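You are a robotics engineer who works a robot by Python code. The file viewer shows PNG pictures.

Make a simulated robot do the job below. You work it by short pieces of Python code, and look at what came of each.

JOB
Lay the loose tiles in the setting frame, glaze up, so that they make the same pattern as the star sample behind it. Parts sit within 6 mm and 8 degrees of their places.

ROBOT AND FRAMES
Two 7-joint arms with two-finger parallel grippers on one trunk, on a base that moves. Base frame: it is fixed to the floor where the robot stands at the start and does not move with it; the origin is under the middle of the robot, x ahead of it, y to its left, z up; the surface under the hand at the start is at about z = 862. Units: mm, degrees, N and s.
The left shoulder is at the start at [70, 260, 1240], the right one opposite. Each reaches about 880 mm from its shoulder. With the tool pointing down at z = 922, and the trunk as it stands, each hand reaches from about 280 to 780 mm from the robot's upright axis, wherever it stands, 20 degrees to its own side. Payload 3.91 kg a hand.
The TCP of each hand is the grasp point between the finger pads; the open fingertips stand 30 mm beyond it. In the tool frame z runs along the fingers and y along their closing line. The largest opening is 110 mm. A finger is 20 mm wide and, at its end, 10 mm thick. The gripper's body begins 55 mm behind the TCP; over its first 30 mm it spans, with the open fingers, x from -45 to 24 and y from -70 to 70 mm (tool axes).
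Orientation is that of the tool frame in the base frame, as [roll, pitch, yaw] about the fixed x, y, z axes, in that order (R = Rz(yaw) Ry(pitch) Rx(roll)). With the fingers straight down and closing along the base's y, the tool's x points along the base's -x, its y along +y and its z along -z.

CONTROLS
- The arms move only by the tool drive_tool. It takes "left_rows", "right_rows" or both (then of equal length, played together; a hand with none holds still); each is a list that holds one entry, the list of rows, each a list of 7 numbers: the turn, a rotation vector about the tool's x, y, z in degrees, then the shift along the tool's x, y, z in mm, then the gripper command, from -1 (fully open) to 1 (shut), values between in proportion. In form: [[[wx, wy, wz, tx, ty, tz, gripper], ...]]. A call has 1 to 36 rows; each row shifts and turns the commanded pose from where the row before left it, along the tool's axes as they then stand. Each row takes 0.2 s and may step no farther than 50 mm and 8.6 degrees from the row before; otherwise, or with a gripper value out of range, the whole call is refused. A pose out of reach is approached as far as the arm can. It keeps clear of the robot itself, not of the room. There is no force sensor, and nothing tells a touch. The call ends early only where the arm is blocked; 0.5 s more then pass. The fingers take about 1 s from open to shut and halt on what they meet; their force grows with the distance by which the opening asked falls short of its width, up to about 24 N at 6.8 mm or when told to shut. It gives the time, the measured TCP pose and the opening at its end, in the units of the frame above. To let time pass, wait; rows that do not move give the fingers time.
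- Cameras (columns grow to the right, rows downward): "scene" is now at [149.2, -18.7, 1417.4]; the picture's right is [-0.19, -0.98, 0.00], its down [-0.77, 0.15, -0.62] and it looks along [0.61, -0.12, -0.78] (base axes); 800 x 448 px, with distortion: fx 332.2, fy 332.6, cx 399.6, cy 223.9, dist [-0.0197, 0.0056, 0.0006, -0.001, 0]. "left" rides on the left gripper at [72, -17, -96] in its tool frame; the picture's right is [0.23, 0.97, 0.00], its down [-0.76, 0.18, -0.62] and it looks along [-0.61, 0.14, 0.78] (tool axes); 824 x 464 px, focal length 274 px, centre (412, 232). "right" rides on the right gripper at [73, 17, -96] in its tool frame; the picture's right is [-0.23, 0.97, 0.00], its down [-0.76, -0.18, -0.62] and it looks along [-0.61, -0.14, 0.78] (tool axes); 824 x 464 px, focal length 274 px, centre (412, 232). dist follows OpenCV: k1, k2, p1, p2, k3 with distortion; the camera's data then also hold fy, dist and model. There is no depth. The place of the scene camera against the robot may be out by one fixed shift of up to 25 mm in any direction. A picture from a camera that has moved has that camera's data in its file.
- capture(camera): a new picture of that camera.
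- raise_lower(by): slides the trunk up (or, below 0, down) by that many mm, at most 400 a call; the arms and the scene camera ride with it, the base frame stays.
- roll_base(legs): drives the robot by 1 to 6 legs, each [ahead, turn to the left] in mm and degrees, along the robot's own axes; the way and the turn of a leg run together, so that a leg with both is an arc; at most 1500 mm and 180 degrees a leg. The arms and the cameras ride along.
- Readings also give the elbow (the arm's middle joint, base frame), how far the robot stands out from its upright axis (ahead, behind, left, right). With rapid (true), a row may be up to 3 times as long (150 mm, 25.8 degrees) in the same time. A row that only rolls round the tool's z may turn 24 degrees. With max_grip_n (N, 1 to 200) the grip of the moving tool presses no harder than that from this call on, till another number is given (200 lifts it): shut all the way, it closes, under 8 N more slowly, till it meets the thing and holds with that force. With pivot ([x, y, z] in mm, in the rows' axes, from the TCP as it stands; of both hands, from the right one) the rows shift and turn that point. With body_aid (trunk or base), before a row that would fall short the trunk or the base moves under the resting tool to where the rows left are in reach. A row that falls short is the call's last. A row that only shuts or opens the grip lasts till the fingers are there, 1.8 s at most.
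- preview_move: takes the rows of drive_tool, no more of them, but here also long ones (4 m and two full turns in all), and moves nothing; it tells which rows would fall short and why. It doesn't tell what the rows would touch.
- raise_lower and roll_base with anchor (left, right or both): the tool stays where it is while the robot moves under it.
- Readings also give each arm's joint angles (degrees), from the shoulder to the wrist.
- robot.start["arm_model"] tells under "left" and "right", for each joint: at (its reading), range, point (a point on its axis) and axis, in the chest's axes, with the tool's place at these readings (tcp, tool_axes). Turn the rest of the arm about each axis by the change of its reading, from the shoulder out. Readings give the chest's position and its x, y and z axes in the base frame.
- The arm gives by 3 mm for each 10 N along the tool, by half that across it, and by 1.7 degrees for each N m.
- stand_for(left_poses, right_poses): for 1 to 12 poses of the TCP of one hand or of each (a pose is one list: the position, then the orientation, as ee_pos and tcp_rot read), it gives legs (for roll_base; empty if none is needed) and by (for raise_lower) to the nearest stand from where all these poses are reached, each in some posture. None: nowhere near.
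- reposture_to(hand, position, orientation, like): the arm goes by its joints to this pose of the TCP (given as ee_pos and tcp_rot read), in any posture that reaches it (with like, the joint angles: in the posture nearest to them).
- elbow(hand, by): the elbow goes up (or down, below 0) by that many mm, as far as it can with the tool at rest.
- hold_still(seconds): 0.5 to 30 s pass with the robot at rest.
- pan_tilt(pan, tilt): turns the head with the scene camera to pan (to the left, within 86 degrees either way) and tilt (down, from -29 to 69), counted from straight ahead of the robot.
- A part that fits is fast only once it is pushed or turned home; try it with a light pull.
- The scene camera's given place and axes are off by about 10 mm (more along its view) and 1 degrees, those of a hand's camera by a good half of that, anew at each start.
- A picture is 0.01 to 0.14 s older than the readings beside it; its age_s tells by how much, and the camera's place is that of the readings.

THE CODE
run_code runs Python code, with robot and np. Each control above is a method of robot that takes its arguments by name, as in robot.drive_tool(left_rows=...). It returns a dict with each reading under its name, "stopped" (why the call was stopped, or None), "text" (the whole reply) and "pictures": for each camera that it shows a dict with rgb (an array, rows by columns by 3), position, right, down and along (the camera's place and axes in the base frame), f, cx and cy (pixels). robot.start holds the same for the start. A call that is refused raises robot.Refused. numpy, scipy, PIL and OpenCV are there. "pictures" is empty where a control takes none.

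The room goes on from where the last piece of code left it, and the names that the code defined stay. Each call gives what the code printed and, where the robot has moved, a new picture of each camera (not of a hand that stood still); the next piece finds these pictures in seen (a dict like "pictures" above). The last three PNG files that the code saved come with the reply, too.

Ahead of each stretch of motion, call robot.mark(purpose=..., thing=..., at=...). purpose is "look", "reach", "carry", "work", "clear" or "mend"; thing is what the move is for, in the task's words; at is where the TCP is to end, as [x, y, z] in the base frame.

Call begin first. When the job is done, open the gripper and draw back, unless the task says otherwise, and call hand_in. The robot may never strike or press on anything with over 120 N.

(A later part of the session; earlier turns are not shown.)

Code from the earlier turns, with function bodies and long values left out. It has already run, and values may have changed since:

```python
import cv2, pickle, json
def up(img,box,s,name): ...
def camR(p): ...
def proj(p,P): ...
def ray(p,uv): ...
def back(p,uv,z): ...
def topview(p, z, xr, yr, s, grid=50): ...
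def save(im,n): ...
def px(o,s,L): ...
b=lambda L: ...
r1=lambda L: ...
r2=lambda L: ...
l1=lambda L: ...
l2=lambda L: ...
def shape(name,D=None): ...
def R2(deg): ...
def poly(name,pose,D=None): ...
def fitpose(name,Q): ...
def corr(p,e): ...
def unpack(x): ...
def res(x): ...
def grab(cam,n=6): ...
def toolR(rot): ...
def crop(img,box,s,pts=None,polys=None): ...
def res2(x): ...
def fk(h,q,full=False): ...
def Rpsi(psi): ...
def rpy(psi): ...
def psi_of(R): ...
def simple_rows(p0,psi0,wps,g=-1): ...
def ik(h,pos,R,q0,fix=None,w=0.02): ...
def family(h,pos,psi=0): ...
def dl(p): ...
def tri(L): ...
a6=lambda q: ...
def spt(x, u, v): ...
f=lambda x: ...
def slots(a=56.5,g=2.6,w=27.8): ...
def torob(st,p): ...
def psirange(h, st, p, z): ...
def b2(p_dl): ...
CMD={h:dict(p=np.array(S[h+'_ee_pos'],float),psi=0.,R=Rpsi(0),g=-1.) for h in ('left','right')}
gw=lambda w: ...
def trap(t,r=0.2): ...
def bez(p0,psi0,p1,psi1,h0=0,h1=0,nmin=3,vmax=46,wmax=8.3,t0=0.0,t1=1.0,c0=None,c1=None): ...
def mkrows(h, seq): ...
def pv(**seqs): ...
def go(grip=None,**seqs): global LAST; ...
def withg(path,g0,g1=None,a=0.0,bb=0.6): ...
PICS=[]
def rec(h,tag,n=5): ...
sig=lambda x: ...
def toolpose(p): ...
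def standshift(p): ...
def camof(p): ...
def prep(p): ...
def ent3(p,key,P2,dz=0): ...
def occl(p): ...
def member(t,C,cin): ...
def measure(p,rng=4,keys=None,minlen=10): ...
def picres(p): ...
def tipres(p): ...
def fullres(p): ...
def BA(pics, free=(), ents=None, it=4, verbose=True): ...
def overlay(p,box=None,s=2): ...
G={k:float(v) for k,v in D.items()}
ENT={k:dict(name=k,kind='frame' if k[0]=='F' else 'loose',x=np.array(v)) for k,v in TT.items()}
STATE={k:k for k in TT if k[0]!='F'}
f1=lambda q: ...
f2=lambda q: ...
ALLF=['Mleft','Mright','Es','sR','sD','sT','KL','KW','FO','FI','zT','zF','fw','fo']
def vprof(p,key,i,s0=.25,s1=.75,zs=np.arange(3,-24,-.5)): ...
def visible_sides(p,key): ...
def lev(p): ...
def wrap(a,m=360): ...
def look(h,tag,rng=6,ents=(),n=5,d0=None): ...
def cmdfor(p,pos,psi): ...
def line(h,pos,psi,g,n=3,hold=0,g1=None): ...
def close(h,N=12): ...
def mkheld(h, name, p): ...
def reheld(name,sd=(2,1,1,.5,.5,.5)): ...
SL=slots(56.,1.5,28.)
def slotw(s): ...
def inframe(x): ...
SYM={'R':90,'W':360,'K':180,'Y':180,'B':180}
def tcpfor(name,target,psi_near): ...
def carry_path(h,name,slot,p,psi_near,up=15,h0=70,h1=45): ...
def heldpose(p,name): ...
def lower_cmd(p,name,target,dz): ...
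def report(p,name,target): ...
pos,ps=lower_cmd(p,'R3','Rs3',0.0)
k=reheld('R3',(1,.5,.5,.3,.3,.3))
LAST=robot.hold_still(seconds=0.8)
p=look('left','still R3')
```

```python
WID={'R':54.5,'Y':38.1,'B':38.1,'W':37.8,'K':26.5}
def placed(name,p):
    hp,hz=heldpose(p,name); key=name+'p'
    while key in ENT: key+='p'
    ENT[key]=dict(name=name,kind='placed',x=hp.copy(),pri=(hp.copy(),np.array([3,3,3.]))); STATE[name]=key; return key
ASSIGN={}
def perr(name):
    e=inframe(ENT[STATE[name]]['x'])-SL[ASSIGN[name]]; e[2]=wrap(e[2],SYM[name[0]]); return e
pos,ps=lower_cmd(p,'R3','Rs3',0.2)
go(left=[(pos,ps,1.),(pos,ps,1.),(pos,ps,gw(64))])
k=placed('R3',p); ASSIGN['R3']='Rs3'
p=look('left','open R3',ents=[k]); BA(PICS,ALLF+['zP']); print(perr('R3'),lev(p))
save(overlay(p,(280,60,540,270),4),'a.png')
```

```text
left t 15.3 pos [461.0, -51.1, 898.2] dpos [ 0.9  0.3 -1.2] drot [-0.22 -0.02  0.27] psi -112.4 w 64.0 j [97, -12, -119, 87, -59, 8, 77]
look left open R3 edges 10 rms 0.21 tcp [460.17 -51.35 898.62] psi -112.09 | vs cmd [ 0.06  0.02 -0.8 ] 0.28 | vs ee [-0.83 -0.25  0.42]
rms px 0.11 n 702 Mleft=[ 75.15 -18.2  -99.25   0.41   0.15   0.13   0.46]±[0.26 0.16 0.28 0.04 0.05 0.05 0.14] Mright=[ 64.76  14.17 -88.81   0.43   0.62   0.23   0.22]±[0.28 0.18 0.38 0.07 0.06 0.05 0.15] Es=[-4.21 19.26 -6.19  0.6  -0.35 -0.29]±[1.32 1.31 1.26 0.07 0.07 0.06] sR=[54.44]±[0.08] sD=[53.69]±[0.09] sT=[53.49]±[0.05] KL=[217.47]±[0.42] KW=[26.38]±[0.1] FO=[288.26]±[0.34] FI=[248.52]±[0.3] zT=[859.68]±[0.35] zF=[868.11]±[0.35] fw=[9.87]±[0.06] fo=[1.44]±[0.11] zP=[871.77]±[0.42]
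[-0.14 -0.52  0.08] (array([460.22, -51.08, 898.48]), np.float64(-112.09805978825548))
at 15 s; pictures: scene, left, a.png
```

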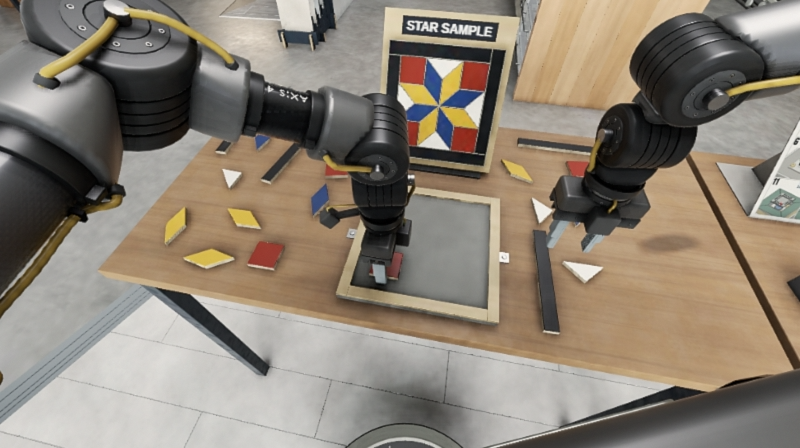

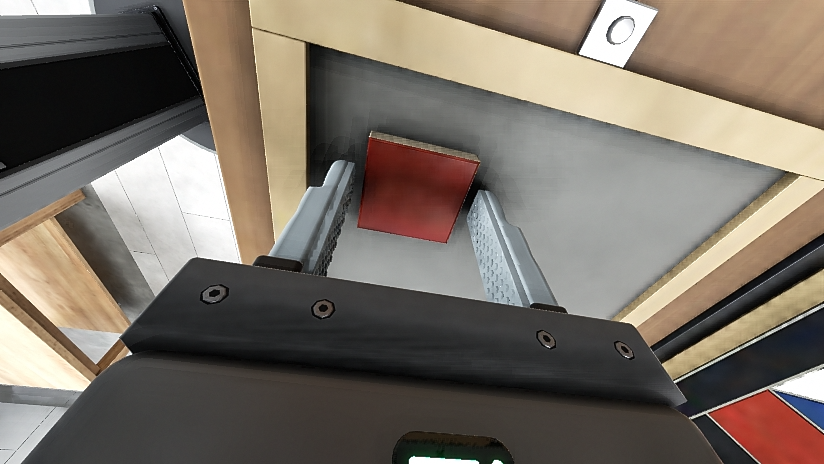

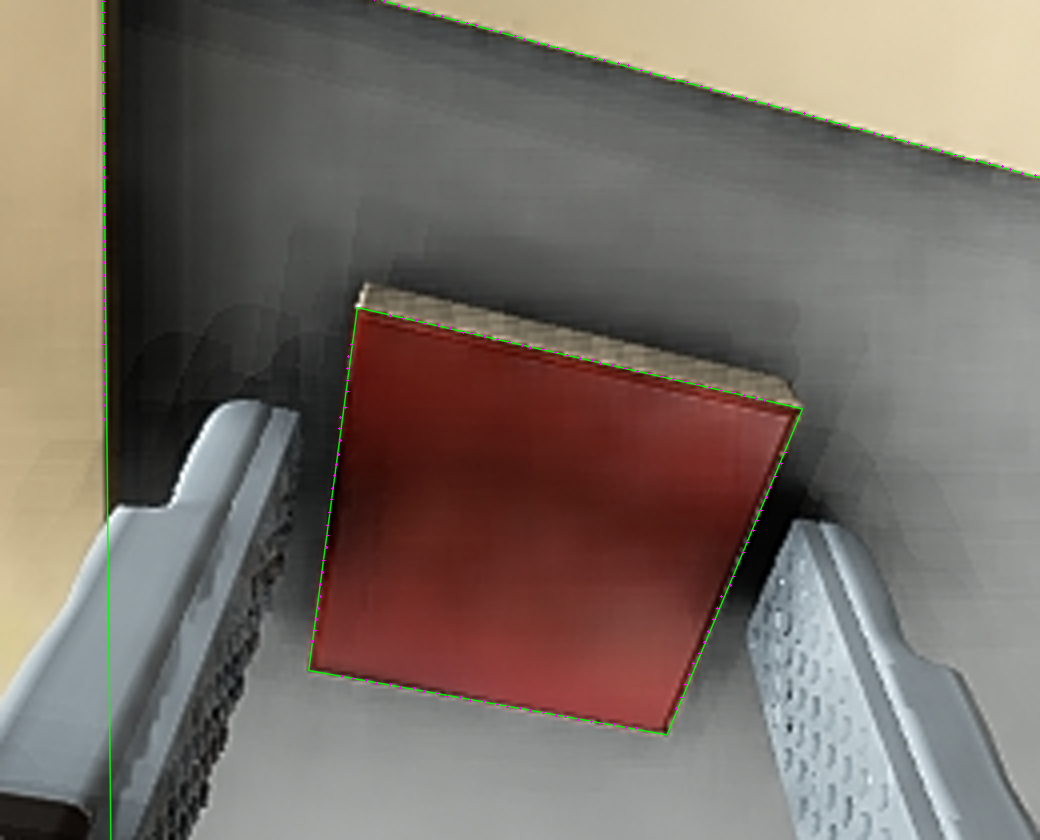

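```python
open('act.py','w').write(r'''
from scipy.optimize import minimize
NOM=dict(sR=54.5,sD=53.88,sT=53.44,KL=217.7,KW=26.5,FO=288.5,FI=248.6)
def adjacency():
    polys={s:poly(s,SL[s],NOM) for s in SL}; polys['FI']=shape('FI',NOM)[::-1]; out=[]; ks=list(polys)
    for ia,a in enumerate(ks):
        for b_ in ks[ia+1:]:
            A,B=polys[a],polys[b_]
            for i in range(len(A)):
                a0,a1=A[i],A[(i+1)%len(A)]; L=np.linalg.norm(a1-a0); u=(a1-a0)/L; n=np.array([u[1],-u[0]])
                for j in range(len(B)):
                    b0,b1=B[j],B[(j+1)%len(B)]; v=(b1-b0)/np.linalg.norm(b1-b0)
                    if u@v<-.999 and 0<(b0-a0)@n<3:
                        lo,hi=max(0,(b1-a0)@u),min(L,(b0-a0)@u)
                        if hi-lo>5:
                            for s in (lo,hi): out.append((a,b_,a0+u*s,n,(b0-a0)@n))
    return out
ADJ=adjacency(); SK=list(SL)
def gapmat():
    A=np.zeros((len(ADJ),60)); g0=np.array([c[4] for c in ADJ])
    for r,(a,b_,q,n,_) in enumerate(ADJ):
        for s,sg in ((a,-1),(b_,1)):
            if s=='FI': continue
            i=3*SK.index(s); d=q-SL[s][:2]; A[r,i:i+2]=sg*n; A[r,i+2]=sg*np.radians(1)*(-d[1]*n[0]+d[0]*n[1])
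    return A,g0
GA,G0=gapmat()
def layout(extra=None):
    x=np.zeros(60); fixed=np.zeros(60,bool); done={ASSIGN[n]:perr(n) for n in ASSIGN if ENT[STATE[n]]['kind']=='placed'}; done.update(extra or {})
    for s,e in done.items(): i=3*SK.index(s); x[i:i+3]=e; fixed[i:i+3]=True
    fr=~fixed
    def f(y):
        x[fr]=y; e=np.exp(-(G0+GA@x)/.5); return e.sum()+.003*y@y,(-(e/.5)@GA)[fr]+.006*y
    if fr.any(): x[fr]=minimize(f,np.zeros(fr.sum()),jac=True).x
    return {s:x[3*i:3*i+3] for i,s in enumerate(SK)},G0+GA@x,done
def target(slot): return SL[slot]+layout()[0][slot]
def gaps(slot,err=None):
    X,g,done=layout({slot:err} if err is not None else None); o={}
    for (a,b_,_,_,_),v in zip(ADJ,g):
        if slot in (a,b_):
            n=b_ if a==slot else a; o.setdefault(n+('*' if n in done or n=='FI' else ''),[]).append(round(float(v),1))
    return o
def fingers(xy,psi,w0,w1,mg=.6):
    return [(np.array([[-10-mg,s*w0/2],[10+mg,s*w0/2],[10+mg,s*(w1/2+11+mg)],[-10-mg,s*(w1/2+11+mg)]])@R2(psi).T+xy) for s in (1,-1)]
def hits(F,skip=None):
    o=[]
    for n,k in STATE.items():
        if n==skip or ENT[k]['kind']=='held': continue
        Q=poly(n,ENT[k]['x'],G)
        if any(cv2.intersectConvexConvex(cv2.convexHull(f.astype(np.float32)),Q.astype(np.float32))[0]>1e-3 for f in F): o.append(n)
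    return o
OFF={'left':np.array([0,.6,-1.2]),'right':np.array([.3,.3,-1.2])}
def hdg(): return ENT['FO']['x'][2]
def grasp_pose(name,psi_t,xoff=0,depth=4.2):
    x=ENT[STATE[name]]['x']; ps=psi_t+hdg()
    if name[0] in 'YB':
        c=[ps+wrap(x[2]+s-ps,180) for s in (22.5,-22.5)]; ps=min(c,key=lambda v:abs(v-ps))
    else: ps=ps+wrap(x[2]-ps,90 if name[0]=='R' else 180)
    return np.r_[x[:2]+R2(ps)@[xoff,0],G['zT']-depth+30],ps
def finish(path,creep=1.5):
    pe,se=path[-1]; return [(q+[0,0,creep*min(1,(i+1)/len(path))],s) for i,(q,s) in enumerate(path)]+[(pe,se)]
def reach_seq(h,name,psi_t,xoff=0,depth=4.2,up=0,h0=75,h1=70,extra=17,lift=9):
    pos,ps=grasp_pose(name,psi_t,xoff,depth); w=WID[name[0]]+extra
    print(name,'grasp at',pos,'psi %.1f'%ps,'finger hits',hits(fingers(pos[:2],ps,WID[name[0]],w,2),name))
    pos=pos-OFF[h]+[0,0,up]; c=CMD[h]; pre=[(c['p']+[0,0,lift],c['psi'],c['g'])] if lift else []
    path=finish(bez(c['p']+[0,0,lift],c['psi'],pos,ps,h0,h1,nmin=7,t0=.03,t1=.88))
    return pre+withg(path,c['g'],gw(w),.1,.55)
GR={}
def reach(h,name,psi_t,thing,xoff=0,depth=4.2,**kw):
    s=reach_seq(h,name,psi_t,xoff,depth,**kw); t=pv(**{h:s}); GR[h]=(name,psi_t,xoff,depth,thing)
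    if 'every' not in t: raise RuntimeError(t)
    robot.mark(purpose='reach',thing=thing,at=s[-1][0].tolist()); go(**{h:s})
    p=look(h,'at '+name,ents=[STATE[name]]); pos,ps=grasp_pose(name,psi_t,xoff,depth); t,pm=lev(p)
    print('  to do (hand axes)',np.r_[R2(-ps)@(pos-t)[:2],pos[2]-t[2],wrap(ps-pm)]); return p
def grip(h,p,N=12):
    name,psi_t,xoff,depth,thing=GR[h]; pos,ps=grasp_pose(name,psi_t,xoff,depth); t,pm=lev(p); c=CMD[h]
    pc,sc=cmdfor(p,pos,ps); d=pc-c['p']
    if abs(d[2])>6: s=line(h,pc,sc,c['g'],3)+[(pc,sc,c['g']),(pc,sc,1.)]
    elif np.abs(d).max()>.6 or abs(sc-c['psi'])>.6: s=[(pc,sc,c['g']),(pc,sc,1.)]
    else: s=[(c['p'],c['psi'],1.)]
    go(grip=N,**{h:s}); old=STATE[name]; x=ENT[old]['x']
    q=rec(h,'held '+name); th=wrap(x[2]-ps); x0=np.array([-xoff,-.4 if h=='left' else 0,th,-30+depth,0,0]); key=name+'h'
    while key in ENT: key+='h'
    ENT[key]=dict(name=name,kind='held',hand=h,x=x0.copy(),pri=(x0.copy(),np.array([3,2,2,1,.4,.4]))); STATE[name]=key; prep(q)
    for r_ in (5,3,2):
        measure(q,r_); BA([q],ents=[key],it=3,verbose=False)
        z=G['zT']-lev(q)[0][2]; ENT[key]['pri'][0][3]=z; ENT[key]['pri'][1][3]=.15
    print('  held',ENT[key]['x'],'edges',sorted({o[1] for o in q['obs'] if o[0]==key}),'rms %.2f'%np.sqrt(np.mean((picres(q)*q['_s'])**2)),'vs cmd',lev(q)[0]-q['cmd']['p']); return q
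def carry(h,slot,psi_t,up=13.5,h0=70,h1=50,run=True):
    name,_,_,_,thing=GR[h]; ASSIGN[name]=slot; tg=target(slot); xy,ps,z=tcpfor(name,slotw(tg),psi_t+hdg()); c=CMD[h]
    s=withg(finish(bez(c['p'],c['psi'],np.r_[xy,z+up]-OFF[h],ps,h0,h1,nmin=7,t0=.08,t1=.88)),1.); t=pv(**{h:s+[(s[-1][0]-[0,0,up],ps,1.)]})
    if 'every' not in t: raise RuntimeError(t)
    robot.mark(purpose='carry',thing=thing,at=(s[-1][0]-[0,0,up]).tolist()); go(**{h:s}); return check(h,'hover',(2,1,1,.3,.5,.5))
def check(h,tag,sd=(1,.5,.5,.2,.3,.3)):
    name=GR[h][0]; slot=ASSIGN[name]; k=reheld(name,sd); p=look(h,tag+' '+name,ents=[k]); local()
    tg=target(slot); e,hz=report(p,name,tg); print('  target shift',tg-SL[slot],'gaps',gaps(slot,e+tg-SL[slot]),'held edges',sorted({o[1] for o in p['obs'] if o[0]==k}))
    t,ps=lev(p); print('  fingers over',hits(fingers(t[:2],ps,WID[name[0]],WID[name[0]]+8),name),'tips above glaze edge %.1f'%(t[2]-30-G['zP'])); return p
def local(n=14):
    ps=[p for p in PICS[-n:] if p['cam']!='scene']; ks=sorted({o[0] for p in ps for o in p['obs'] if ENT[o[0]]['kind'] in ('held','placed')})
    BA(ps,ents=ks,it=2,verbose=False)
def lower(h,p,dz,n=2):
    name=GR[h][0]; pos,ps=lower_cmd(p,name,target(ASSIGN[name]),dz); c=CMD[h]; d=c['p'][2]-pos[2]
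    s=[(np.r_[pos[:2],c['p'][2]-min(2,d/3)],ps,1.)]+[(np.r_[pos[:2],pos[2]+(d-min(2,d/3))*f],ps,1.) for f in ((.3,.04,0) if n==3 else (.25,0))]
    go(**{h:s}); return check(h,'down')
def release(h,p,dz=None,extra=8,tol=.35):
    name=GR[h][0]; slot=ASSIGN[name]; c=CMD[h]; hp,hz=heldpose(p,name)
    pos,ps=lower_cmd(p,name,target(slot),hz-G['zP'] if dz is None else dz); g=gw(WID[name[0]]+extra); lever={'K':108,'R':35}.get(name[0],45)
    if np.abs(pos-c['p']).max()>tol or abs(np.radians(ps-c['psi']))*lever>tol: s=[(pos,ps,1.),(pos,ps,1.),(pos,ps,g)]
    else: s=[(c['p'],c['psi'],g)]
    go(**{h:s}); k=placed(name,p); q=look(h,'open '+name,ents=[k],rng=4); local()
    print('  PLACED',name,slot,perr(name),'gaps',gaps(slot),'edges',sorted({o[1] for o in q['obs'] if o[0]==k}),'own rms %.2f'%np.sqrt(np.mean([r*r for r,o in zip(picres(q)*q['_s'],q['obs']) if o[0]==k]))); return q
def show(p,box=(250,40,590,290),s=3.2,n='a.png'): save(overlay(p,box,s),n)
''')
exec(open('act.py').read())
print(len(ADJ),G0.round(2).min(),G0.max(),{k:v for k,v in layout()[0].items() if np.abs(v).max()>.1})
p=reach('left','Y3',-101,'yellow rhombus tile'); show(p)
```

```text
96 1.45 1.5000000000000284 {'Bs0': array([ 0.23,  0.03, -0.01]), 'Ys1': array([0.18, 0.27, 0.03]), 'Ys3': array([ 0.25, -0.49,  0.12]), 'Bs4': array([-0.43, -0.46, -0.1 ]), 'Ys5': array([-0.09, -0.41, -0.05]), 'Bs6': array([ 0.09, -0.22, -0.03]), 'Ys7': array([ 0.29, -0.15, -0.01]), 'Rs1': array([ 0.34,  0.21, -0.  ]), 'Rs3': array([-0.14, -0.52,  0.08]), 'Rs5': array([-0.3 , -0.46, -0.05]), 'Rs7': array([ 0.27, -0.34, -0.02]), 'Ws0': array([ 0.45, -0.02, -0.02]), 'Ks0': array([ 0.49, -0.29, -0.02]), 'Ws2': array([-0.01,  0.37,  0.01]), 'Ks2': array([ 0.28,  0.4 , -0.  ]), 'Ws4': array([-0.43, -0.14, -0.01]), 'Ks4': array([-0.47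,  0.23, -0.03]), 'Ws6': array([ 0.08, -0.49, -0.02]), 'Ks6': array([-0.28, -0.52, -0.01])}
Y3 grasp at [547.17 289.49 885.48] psi -123.6 finger hits []
left t 18.8 pos [546.4, 288.6, 887.4] dpos [-0.8 -0.3  0.7] drot [ 0.11 -0.19 -0.01] psi -123.6 w 55.8 j [99, 31, -128, 93, -57, 6, 28]
look left at Y3 edges 14 rms 0.33 tcp [545.34 289.15 886.73] psi -123.64 | vs cmd [-1.83  0.26  0.05] -0.06 | vs ee [-1.06  0.55 -0.67]
  to do (hand axes) [-1.58  1.11 -1.25  0.41]
at 19 s; pictures: scene, left, a.png
```

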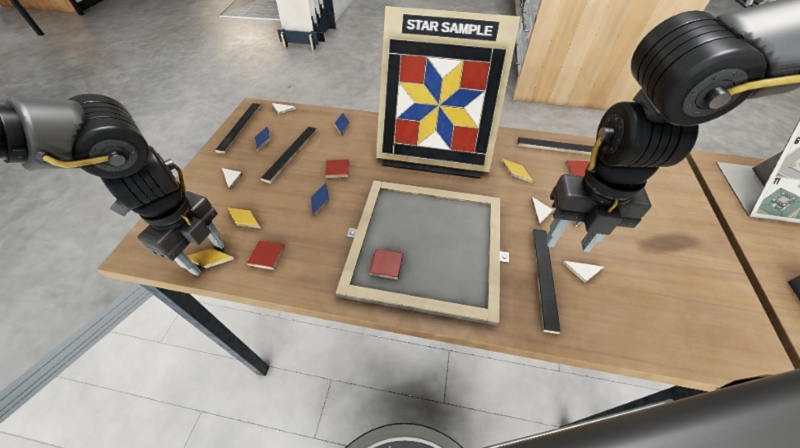

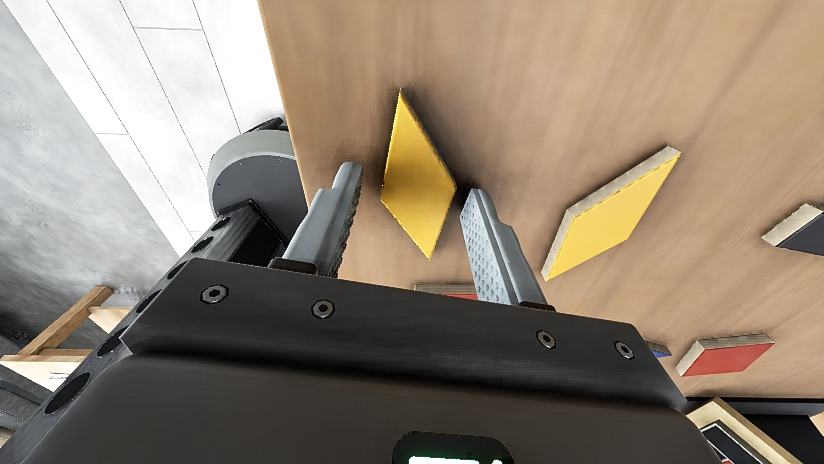

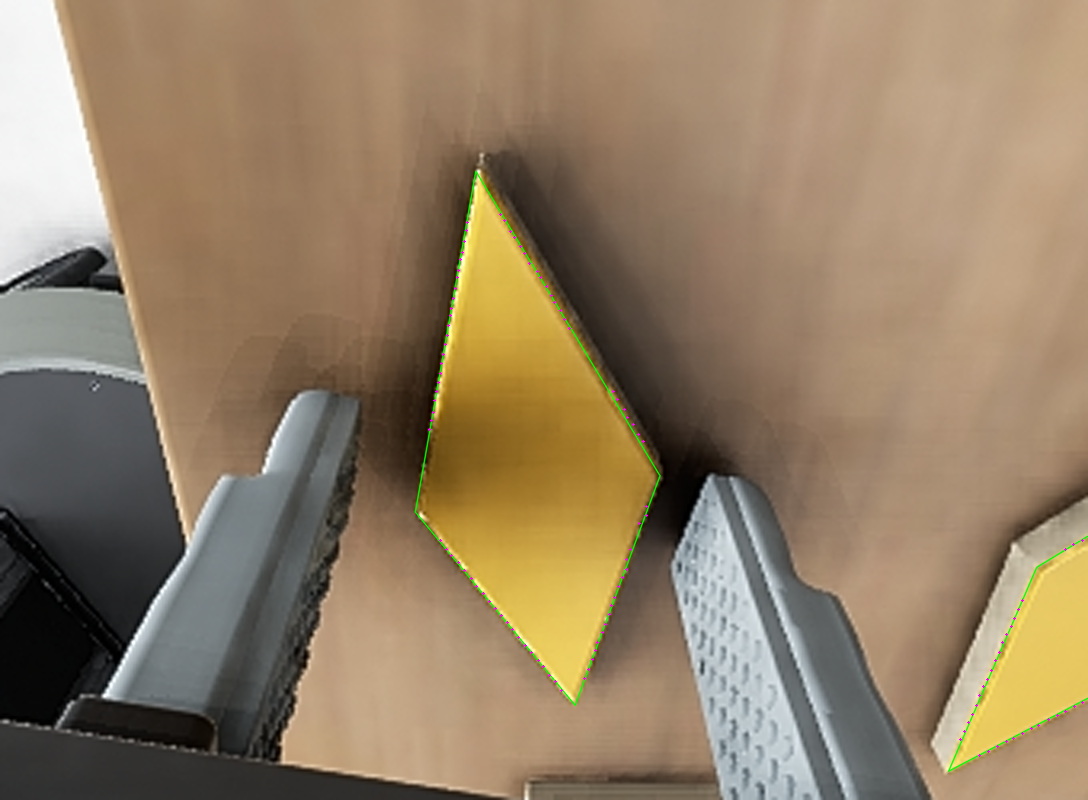

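```python
ALLF=ALLF+['zP'] if 'zP' not in ALLF else ALLF
BA(PICS,ALLF,it=2); measure(p,2); print(lev(p),(picres(p)*p['_s']).round(1))
p=grip('left',p); show(p,n='a.png')
p=carry('left','Ys3',-45); show(p,(150,0,700,300),2.4,'b.png')
```

```text
rms px 0.12 n 730 Mleft=[ 75.1  -18.17 -99.23   0.4    0.16   0.12   0.42]±[0.26 0.15 0.28 0.04 0.05 0.05 0.14] Mright=[ 64.77  14.17 -88.83   0.43   0.62   0.23   0.22]±[0.28 0.18 0.38 0.07 0.06 0.05 0.15] Es=[-4.11 19.18 -6.18  0.6  -0.34 -0.29]±[1.32 1.3  1.25 0.07 0.07 0.06] sR=[54.44]±[0.07] sD=[53.65]±[0.08] sT=[53.49]±[0.05] KL=[217.44]±[0.41] KW=[26.35]±[0.1] FO=[288.25]±[0.33] FI=[248.52]±[0.29] zT=[859.74]±[0.34] zF=[868.14]±[0.34] fw=[9.88]±[0.06] fo=[1.45]±[0.11] zP=[871.76]±[0.41]
(array([545.41, 288.89, 886.63]), np.float64(-123.6191105186939)) [ 0.1 -0.  -0.1 -0.3  0.2  0.1  0.2  0.2  0.2  0.3  0.   0.2 -0.2  0.  -0.1  0.1  0.3  0.3 -0.2  0.  -0.1  0.1 -0.2  0.   0.1 -0.4  1.  -0.5]
left t 20.2 pos [550.0, 290.3, 886.7] dpos [1.  0.6 1.1] drot [ 0.22 -0.03  0.16] psi -123.3 w 37.6 j [99, 31, -128, 92, -57, 6, 28]
  held [   1.18   -0.39 -157.67  -25.97   -0.03    0.15] edges [0, 1, 2, 3] rms 0.37 vs cmd [-0.8   0.75  0.07]
left t 24.0 pos [462.0, -103.7, 913.5] dpos [ 2.  -0.8  1.1] drot [ 0.   -0.   -0.04] psi -66.9 w 37.4 j [94, -18, -111, 76, -69, 9, 117]
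look left hover Y3 edges 23 rms 0.22 tcp [ 461.69 -101.82  911.8 ] psi -66.95 | vs cmd [ 1.68  1.12 -0.63] -0.10 | vs ee [-0.31  1.88 -1.7 ]
Y3 err in frame [ 0.86  1.68 -0.23] height above seat 14.36 in hand [   0.46   -0.36 -157.78  -25.68    0.03   -0.5 ]
  target shift [ 0.29 -0.54  0.15] gaps {'Bs2': [1.4, 1.6], 'Bs4': [2.0, 1.9], 'Rs3*': [-0.2, -0.4], 'Ws4': [2.0, 1.9]} held edges [0, 1, 2, 3]
  fingers over ['R3'] tips above glaze edge 10.0
at 24 s; pictures: scene, left, a.png, b.png
```

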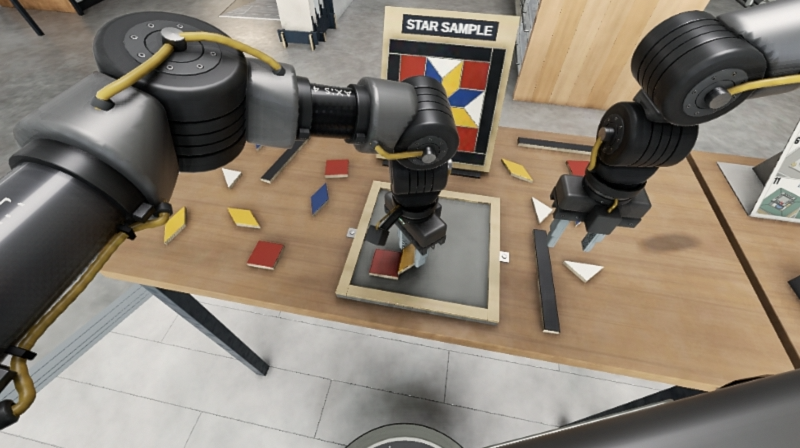

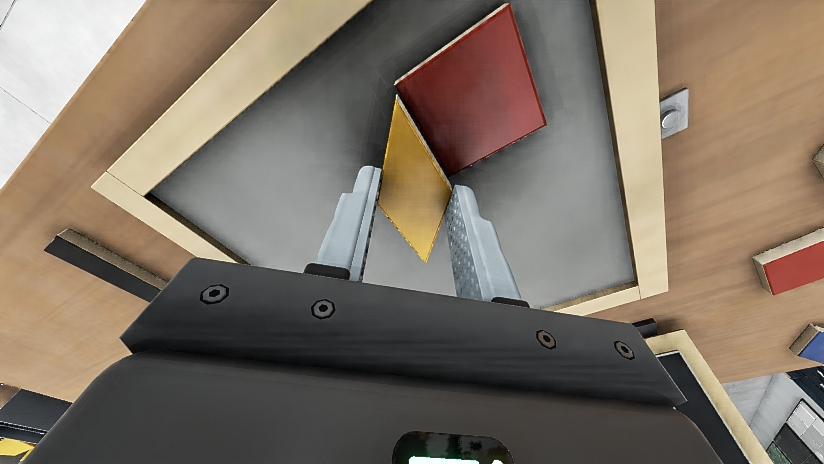

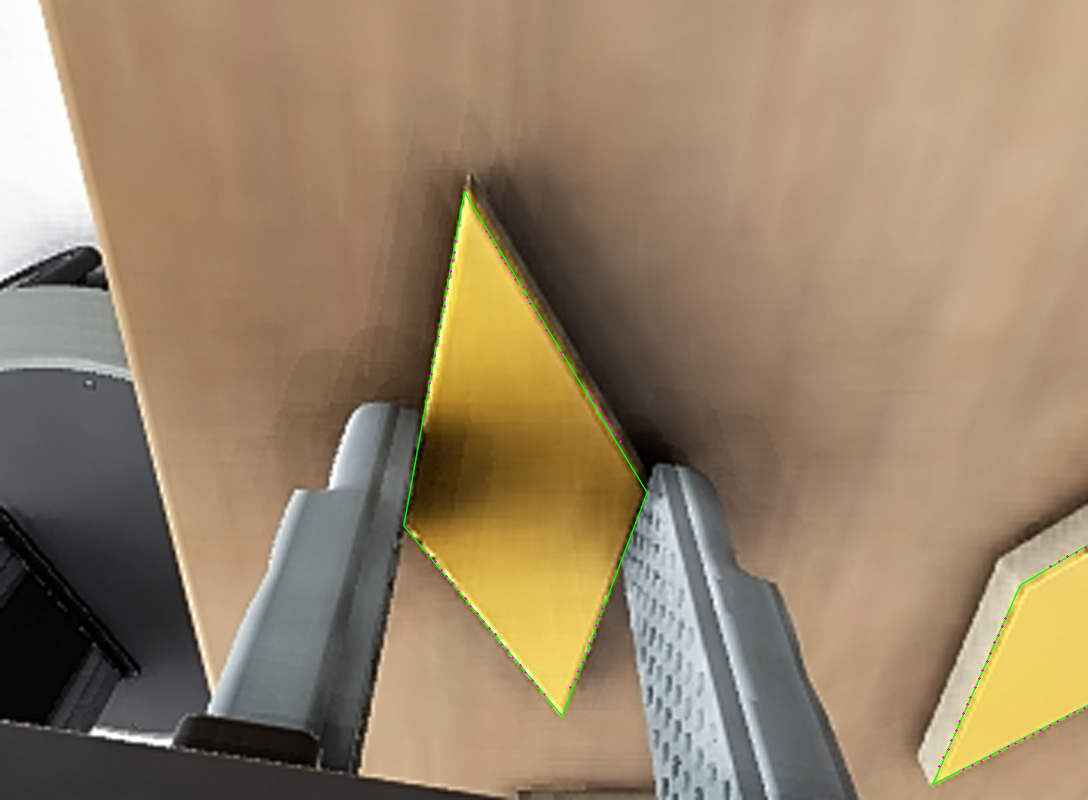

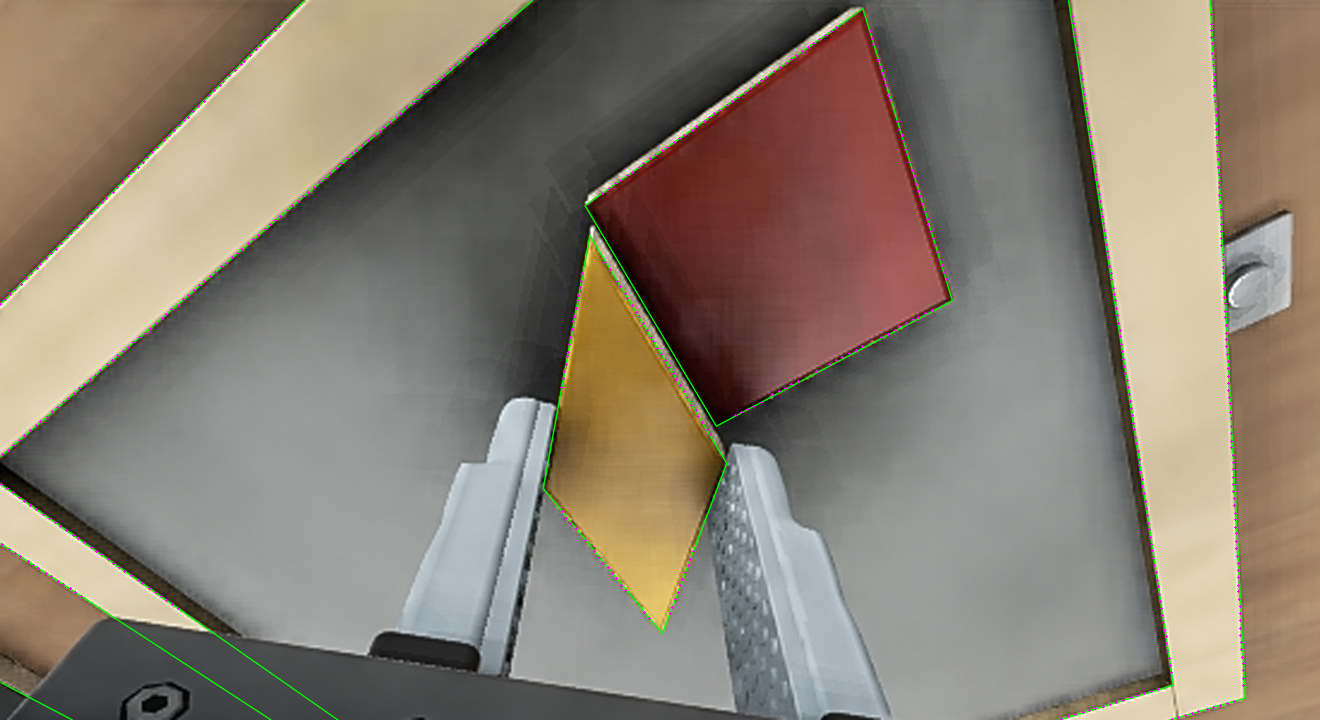

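```python
src=open('vis.py').read()
src=src.replace("mm=member(t,C[j],cin); cs=","mm=member(t,C[j],cin)*(sig((C[j].mean(-1)/C[j,:6].mean()-.68)/.06) if t=='Y' else 1); cs=")
open('vis.py','w').write(src); exec(src)
ph=PICS[-2]
for q in (ph,p):
    measure(q,3); k=q['state']['Y3']; BA([q],ents=[k],verbose=False); measure(q,2); BA([q],ents=[k],verbose=False)
    print(ENT[k]['x'],[(o[1],round(r,2)) for r,o in zip(picres(q)*q['_s'],q['obs']) if o[0]==k])
print([(o[0],o[1],round(r,1)) for r,o in zip(picres(p)*p['_s'],p['obs'])])
save(np.hstack([overlay(ph,(365,80,475,275),6),overlay(p,(365,80,475,275),6)]),'a.png')
```

```text
[   1.16   -0.39 -157.67  -25.94   -0.03    0.15] [(0, np.float64(-0.11)), (0, np.float64(0.04)), (1, np.float64(-0.17)), (1, np.float64(0.11)), (2, np.float64(-0.16)), (2, np.float64(0.02)), (3, np.float64(0.69)), (3, np.float64(-0.66))]
[   0.46   -0.36 -157.78  -25.7     0.1    -0.51] [(0, np.float64(0.02)), (0, np.float64(0.09)), (1, np.float64(0.07)), (1, np.float64(0.29)), (2, np.float64(0.14)), (2, np.float64(0.06)), (3, np.float64(0.18)), (3, np.float64(0.01))]
[('B2', 2, np.float64(0.2)), ('B2', 2, np.float64(0.2)), ('B2', 3, np.float64(-0.4)), ('B2', 3, np.float64(-0.4)), ('R1', 1, np.float64(-0.1)), ('R1', 1, np.float64(-0.0)), ('R1', 2, np.float64(-0.1)), ('R1', 2, np.float64(-0.1)), ('R1', 3, np.float64(0.2)), ('R1', 3, np.float64(0.3)), ('Y3hh', 0, np.float64(0.0)), ('Y3hh', 0, np.float64(0.1)), ('Y3hh', 1, np.float64(0.1)), ('Y3hh', 1, np.float64(0.3)), ('Y3hh', 2, np.float64(0.1)), ('Y3hh', 2, np.float64(0.1)), ('Y3hh', 3, np.float64(0.2)), ('Y3hh', 3, np.float64(0.0)), ('R3p', 0, np.float64(0.0)), ('R3p', 0, np.float64(-0.2)), ('R3p', 1, np.float64(-0.1)), ('R3p', 1, np.float64(-0.0)), ('R3p', 3, np.float64(-0.3)), ('R3p', 3, np.float64(-0.6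)), ('K4', 0, np.float64(0.1)), ('K4', 0, np.float64(0.1)), ('K4', 1, np.float64(-0.2)), ('K4', 1, np.float64(0.5)), ('K4', 2, np.float64(0.1)), ('K4', 2, np.float64(0.2)), ('FO', 0, np.float64(-0.4)), ('FO', 0, np.float64(0.0)), ('FO', 1, np.float64(-0.2)), ('FO', 1, np.float64(-0.0)), ('FO', 2, np.float64(-0.0)), ('FO', 2, np.float64(0.0)), ('FO', 3, np.float64(0.1)), ('FO', 3, np.float64(0.1)), ('FI', 0, np.float64(-0.1)), ('FI', 0, np.float64(0.5)), ('FI', 1, np.float64(0.1)), ('FI', 1, np.float64(-0.0)), ('FI', 2, np.float64(-0.0)), ('FI', 2, np.float64(0.0)), ('FI', 3, np.float64(-0.1)), ('FI', 3, np.float64(-0.1))]
at 24 s; pictures: a.png
```

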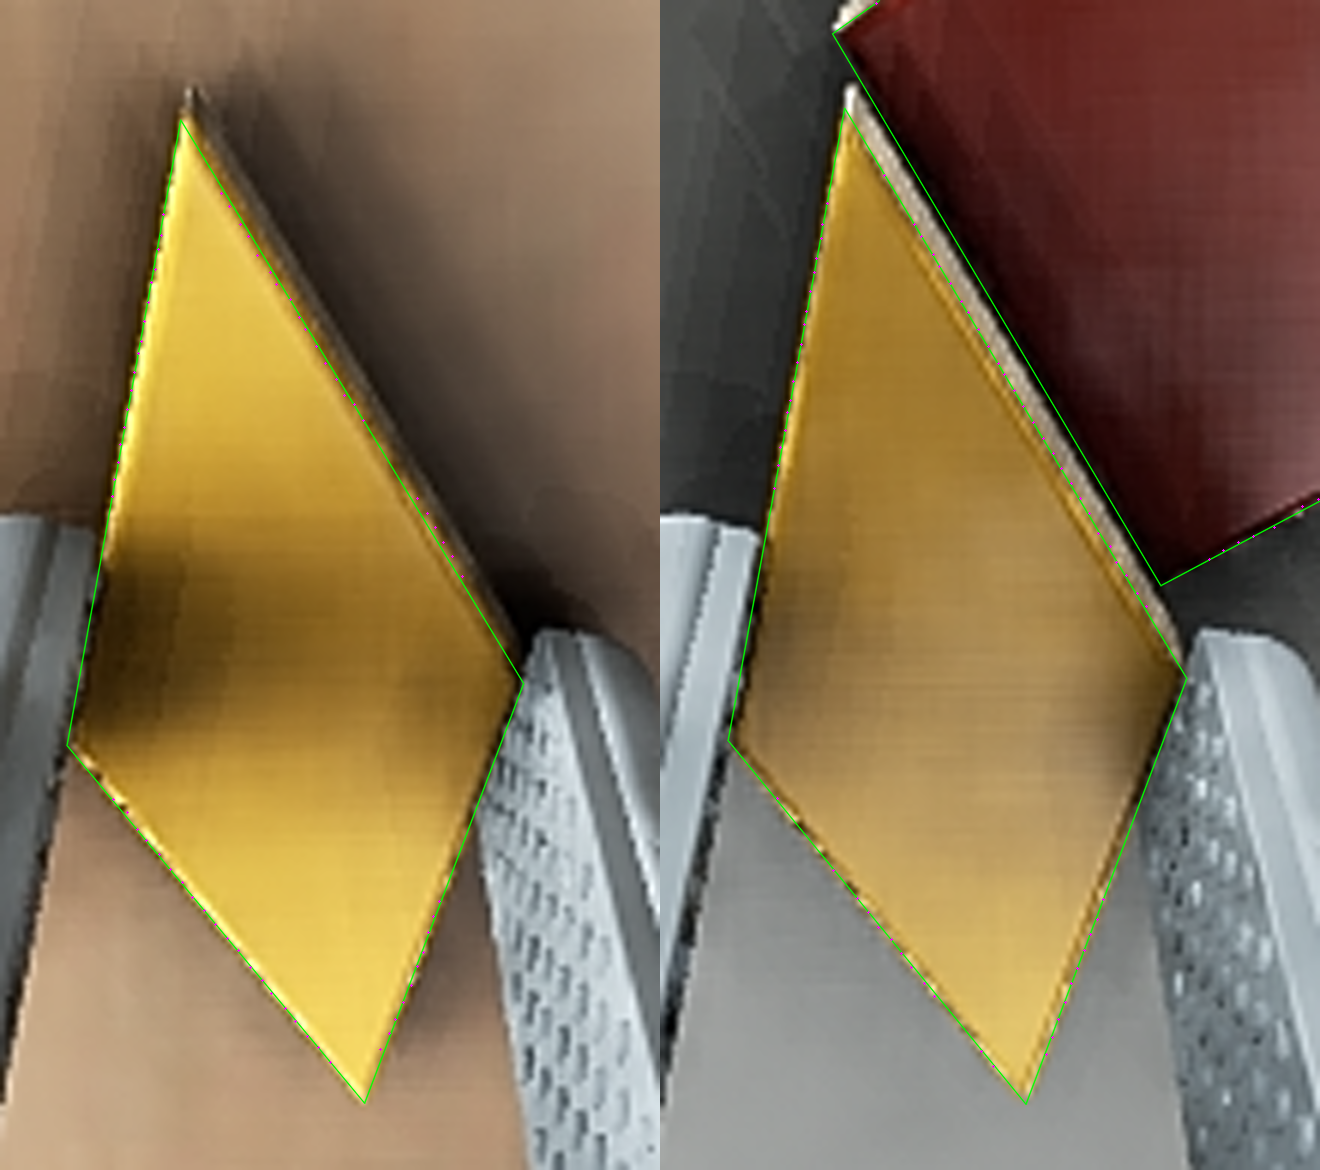

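```python
src=src.replace("*(sig((C[j].mean(-1)/C[j,:6].mean()-.68)/.06) if t=='Y' else 1)",""); open('vis.py','w').write(src); exec(src)
ph['obs']=[o for o in ph['obs'] if not(o[0][:2]=='Y3' and o[1]==3)]
BA(PICS,ALLF,it=2); print(perr('R3')); report(p,'Y3',target('Ys3'))
def dropz(name,clear=1.6): return clear+30+ENT[STATE[name]]['x'][3]
print(dropz('Y3'))
p=lower('left',p,dropz('Y3'))
```

```text
rms px 0.13 n 802 Mleft=[ 74.96 -18.23 -99.06   0.39   0.13   0.1    0.37]±[0.22 0.14 0.25 0.04 0.04 0.04 0.11] Mright=[ 64.7   14.16 -88.71   0.43   0.62   0.23   0.18]±[0.28 0.18 0.37 0.07 0.06 0.05 0.15] Es=[-3.93 19.14 -6.3   0.6  -0.33 -0.29]±[1.31 1.29 1.23 0.07 0.07 0.06] sR=[54.43]±[0.07] sD=[53.67]±[0.08] sT=[53.49]±[0.05] KL=[217.49]±[0.37] KW=[26.36]±[0.1] FO=[288.32]±[0.31] FI=[248.61]±[0.27] zT=[859.78]±[0.32] zF=[868.12]±[0.31] fw=[9.87]±[0.06] fo=[1.41]±[0.11] zP=[871.45]±[0.33]
[-0.21 -0.59  0.14]
Y3 err in frame [ 0.8   1.66 -0.24] height above seat 14.75 in hand [   0.51   -0.36 -157.79  -25.75    0.09   -0.42]
5.85160536496198
left t 25.1 pos [459.7, -103.3, 903.3] dpos [ 1.1  0.9 -0.2] drot [-0.    0.    0.12] psi -66.6 w 37.4 j [93, -18, -112, 75, -69, 8, 118]
look left down Y3 edges 23 rms 0.15 tcp [ 460.26 -103.56  903.81] psi -66.44 | vs cmd [1.62 0.61 0.27] 0.18 | vs ee [ 0.56 -0.26  0.51]
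Y3 err in frame [ 0.09 -0.44  0.23] height above seat 6.65 in hand [   0.52   -0.38 -157.81  -25.71    0.06   -0.45]
  target shift [ 0.28 -0.53  0.17] gaps {'Bs2': [1.9, 1.6], 'Bs4': [1.2, 1.7], 'Rs3*': [1.9, 2.1], 'Ws4': [1.5, 1.8]} held edges [0, 1, 2, 3]
  fingers over ['R3'] tips above glaze edge 2.4
at 25 s; pictures: scene, left
```

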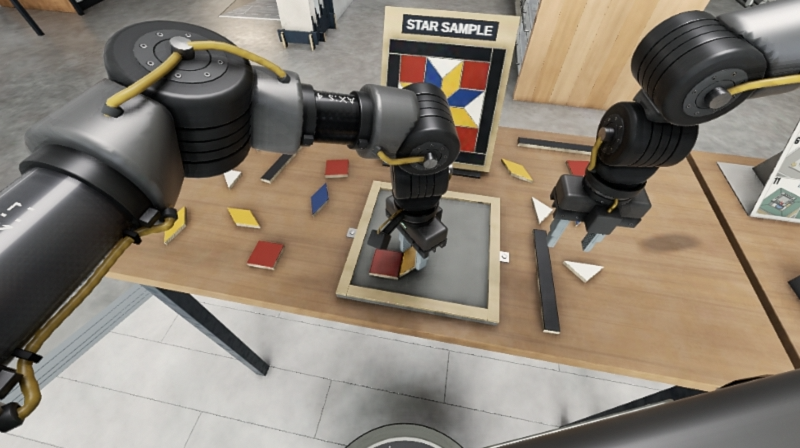

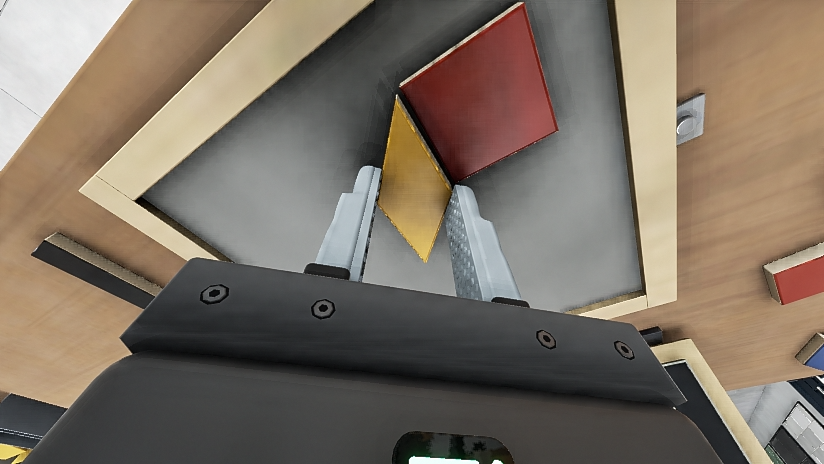

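```python
p=release('left',p,dropz('Y3',1.1)); show(p,(300,0,600,290),3.4)
```

```text
left t 26.2 pos [459.9, -102.6, 903.3] dpos [1.2 1.1 1. ] drot [ 0.04 -0.09  0.35] psi -66.8 w 46.3 j [93, -18, -112, 75, -69, 8, 118]
look left open Y3 edges 23 rms 0.19 tcp [ 460.23 -103.2   902.84] psi -66.45 | vs cmd [1.51 0.53 0.56] 0.40 | vs ee [ 0.33 -0.6  -0.46]
  PLACED Y3 Ys3 [ 0.62 -0.31  0.99] gaps {'Bs2': [2.0, 1.4], 'Bs4': [1.3, 2.0], 'Rs3*': [1.2, 1.9], 'Ws4': [1.5, 2.2]} edges [0, 1, 2] own rms 0.11
at 26 s; pictures: scene, left, a.png
```

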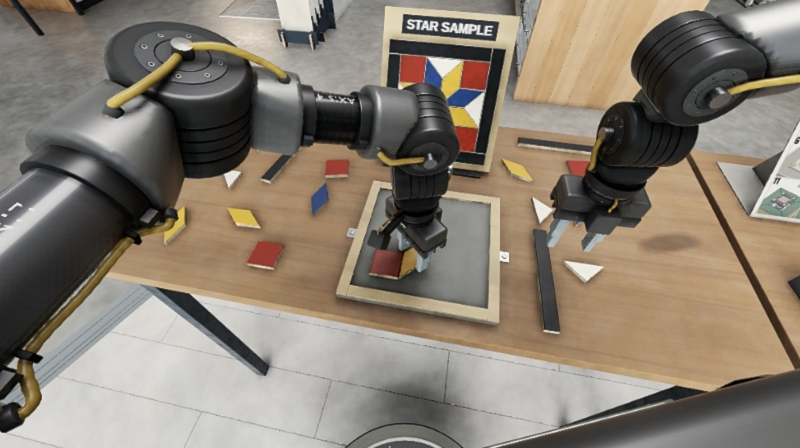

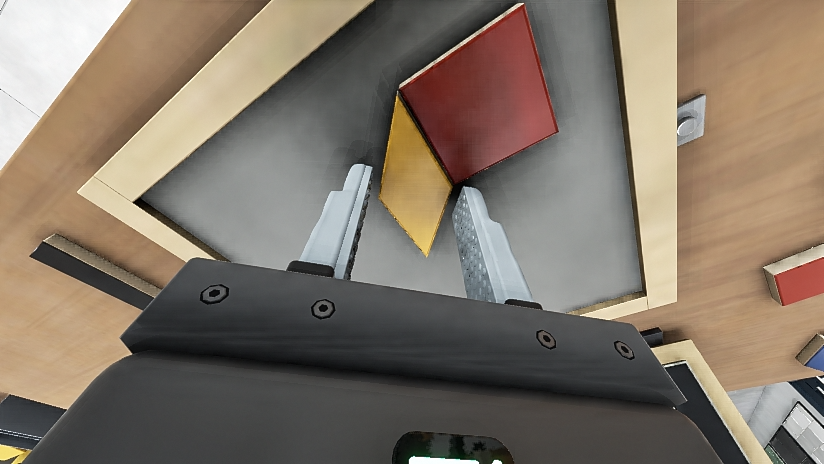

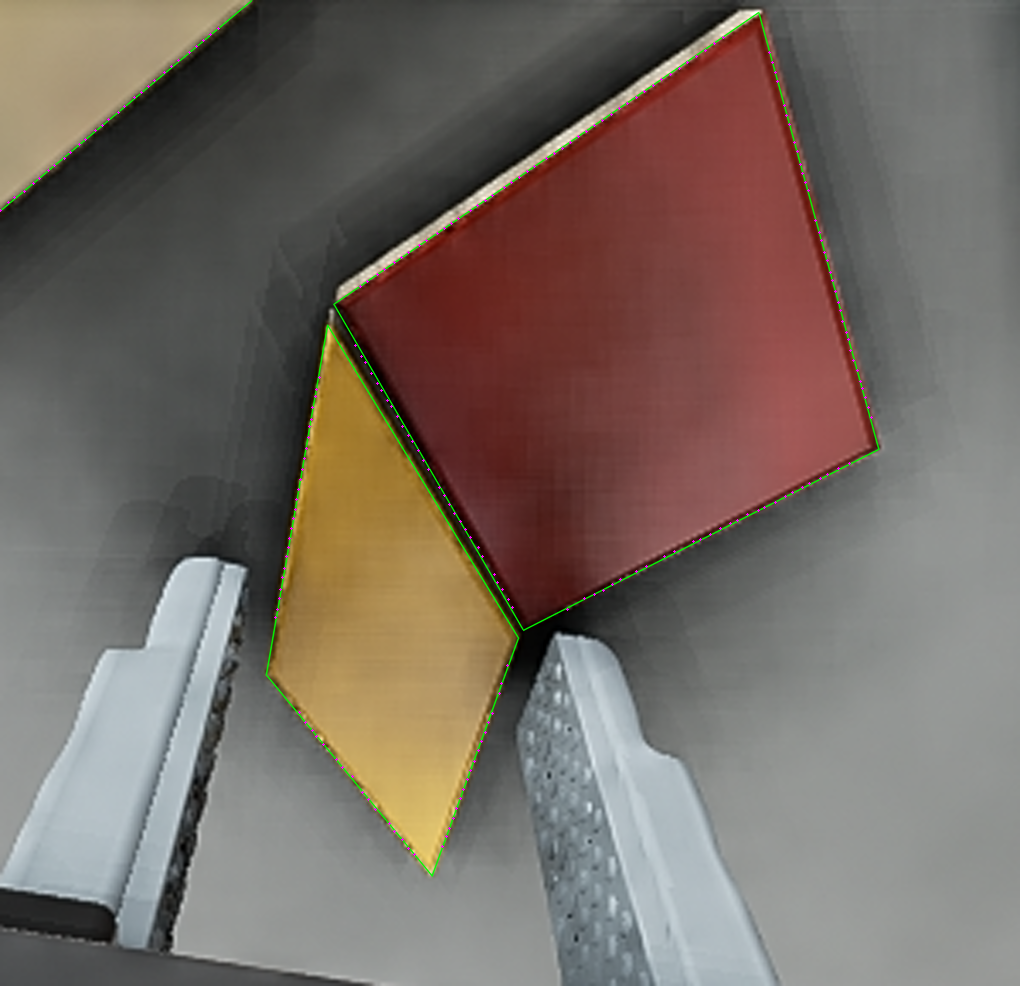

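```python
def slot_fingers(slot,psi_t,xoff=0):
    w_=slotw(target(slot)); ps=psi_t+hdg(); return hits(fingers(w_[:2]+R2(ps)@[xoff,0],ps,WID[slot[0]],WID[slot[0]]+8))
print(slot_fingers('Ys1',-90))
OFF['left']=np.array([-.5,.6,-.4])
p=reach('left','Y2',-87,'yellow rhombus tile',depth=4.8)
p=grip('left',p)
OFF['left']=np.array([1.,.8,-.3])
p=carry('left','Ys1',-90); show(p,(150,0,700,300),2.4,'a.png')
```

```text
[]
Y2 grasp at [639.93 230.91 884.98] psi -109.8 finger hits []
left t 30.1 pos [641.1, 232.2, 884.3] dpos [ 0.7  1.9 -1.1] drot [0.01 0.32 0.28] psi -109.8 w 55.3 j [93, 14, -126, 61, -60, 19, 31]
look left at Y2 edges 16 rms 0.22 tcp [639.79 232.24 884.02] psi -109.54 | vs cmd [-0.65  1.93 -1.37] 0.25 | vs ee [-1.31  0.04 -0.28]
  to do (hand axes) [ 1.47  0.37  0.97 -0.42]
left t 31.7 pos [640.8, 230.2, 884.1] dpos [ 0.5  1.4 -2.2] drot [-0.19  0.07  0.21] psi -110.2 w 37.2 j [93, 14, -126, 62, -60, 19, 31]
  held [ -0.79  -0.38 157.28 -25.11  -0.13   0.04] edges [0, 2, 3] rms 0.21 vs cmd [-0.52  1.21 -1.47]
left t 35.1 pos [534.1, -104.0, 909.8] dpos [ 1.5  0.5 -0.6] drot [ 0.19 -0.07  0.27] psi -111.8 w 37.2 j [92, -22, -116, 53, -69, 18, 56]
look left hover Y2 edges 17 rms 0.66 tcp [ 533.86 -103.68  909.84] psi -111.43 | vs cmd [ 1.22  0.82 -0.52] 0.34 | vs ee [-0.24  0.32  0.04]
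Y2 err in frame [0.32 0.3  0.4 ] height above seat 13.29 in hand [ -0.96  -0.25 157.34 -25.1   -0.01   0.09]
  target shift [ 0.27 -0.02  0.16] gaps {'Bs0': [1.8, 1.5], 'Bs2': [1.8, 1.8], 'Rs1': [1.4, 1.7], 'Ws2': [1.5, 1.8]} held edges [0, 2, 3]
  fingers over [] tips above glaze edge 8.4
at 35 s; pictures: scene, left, a.png
```

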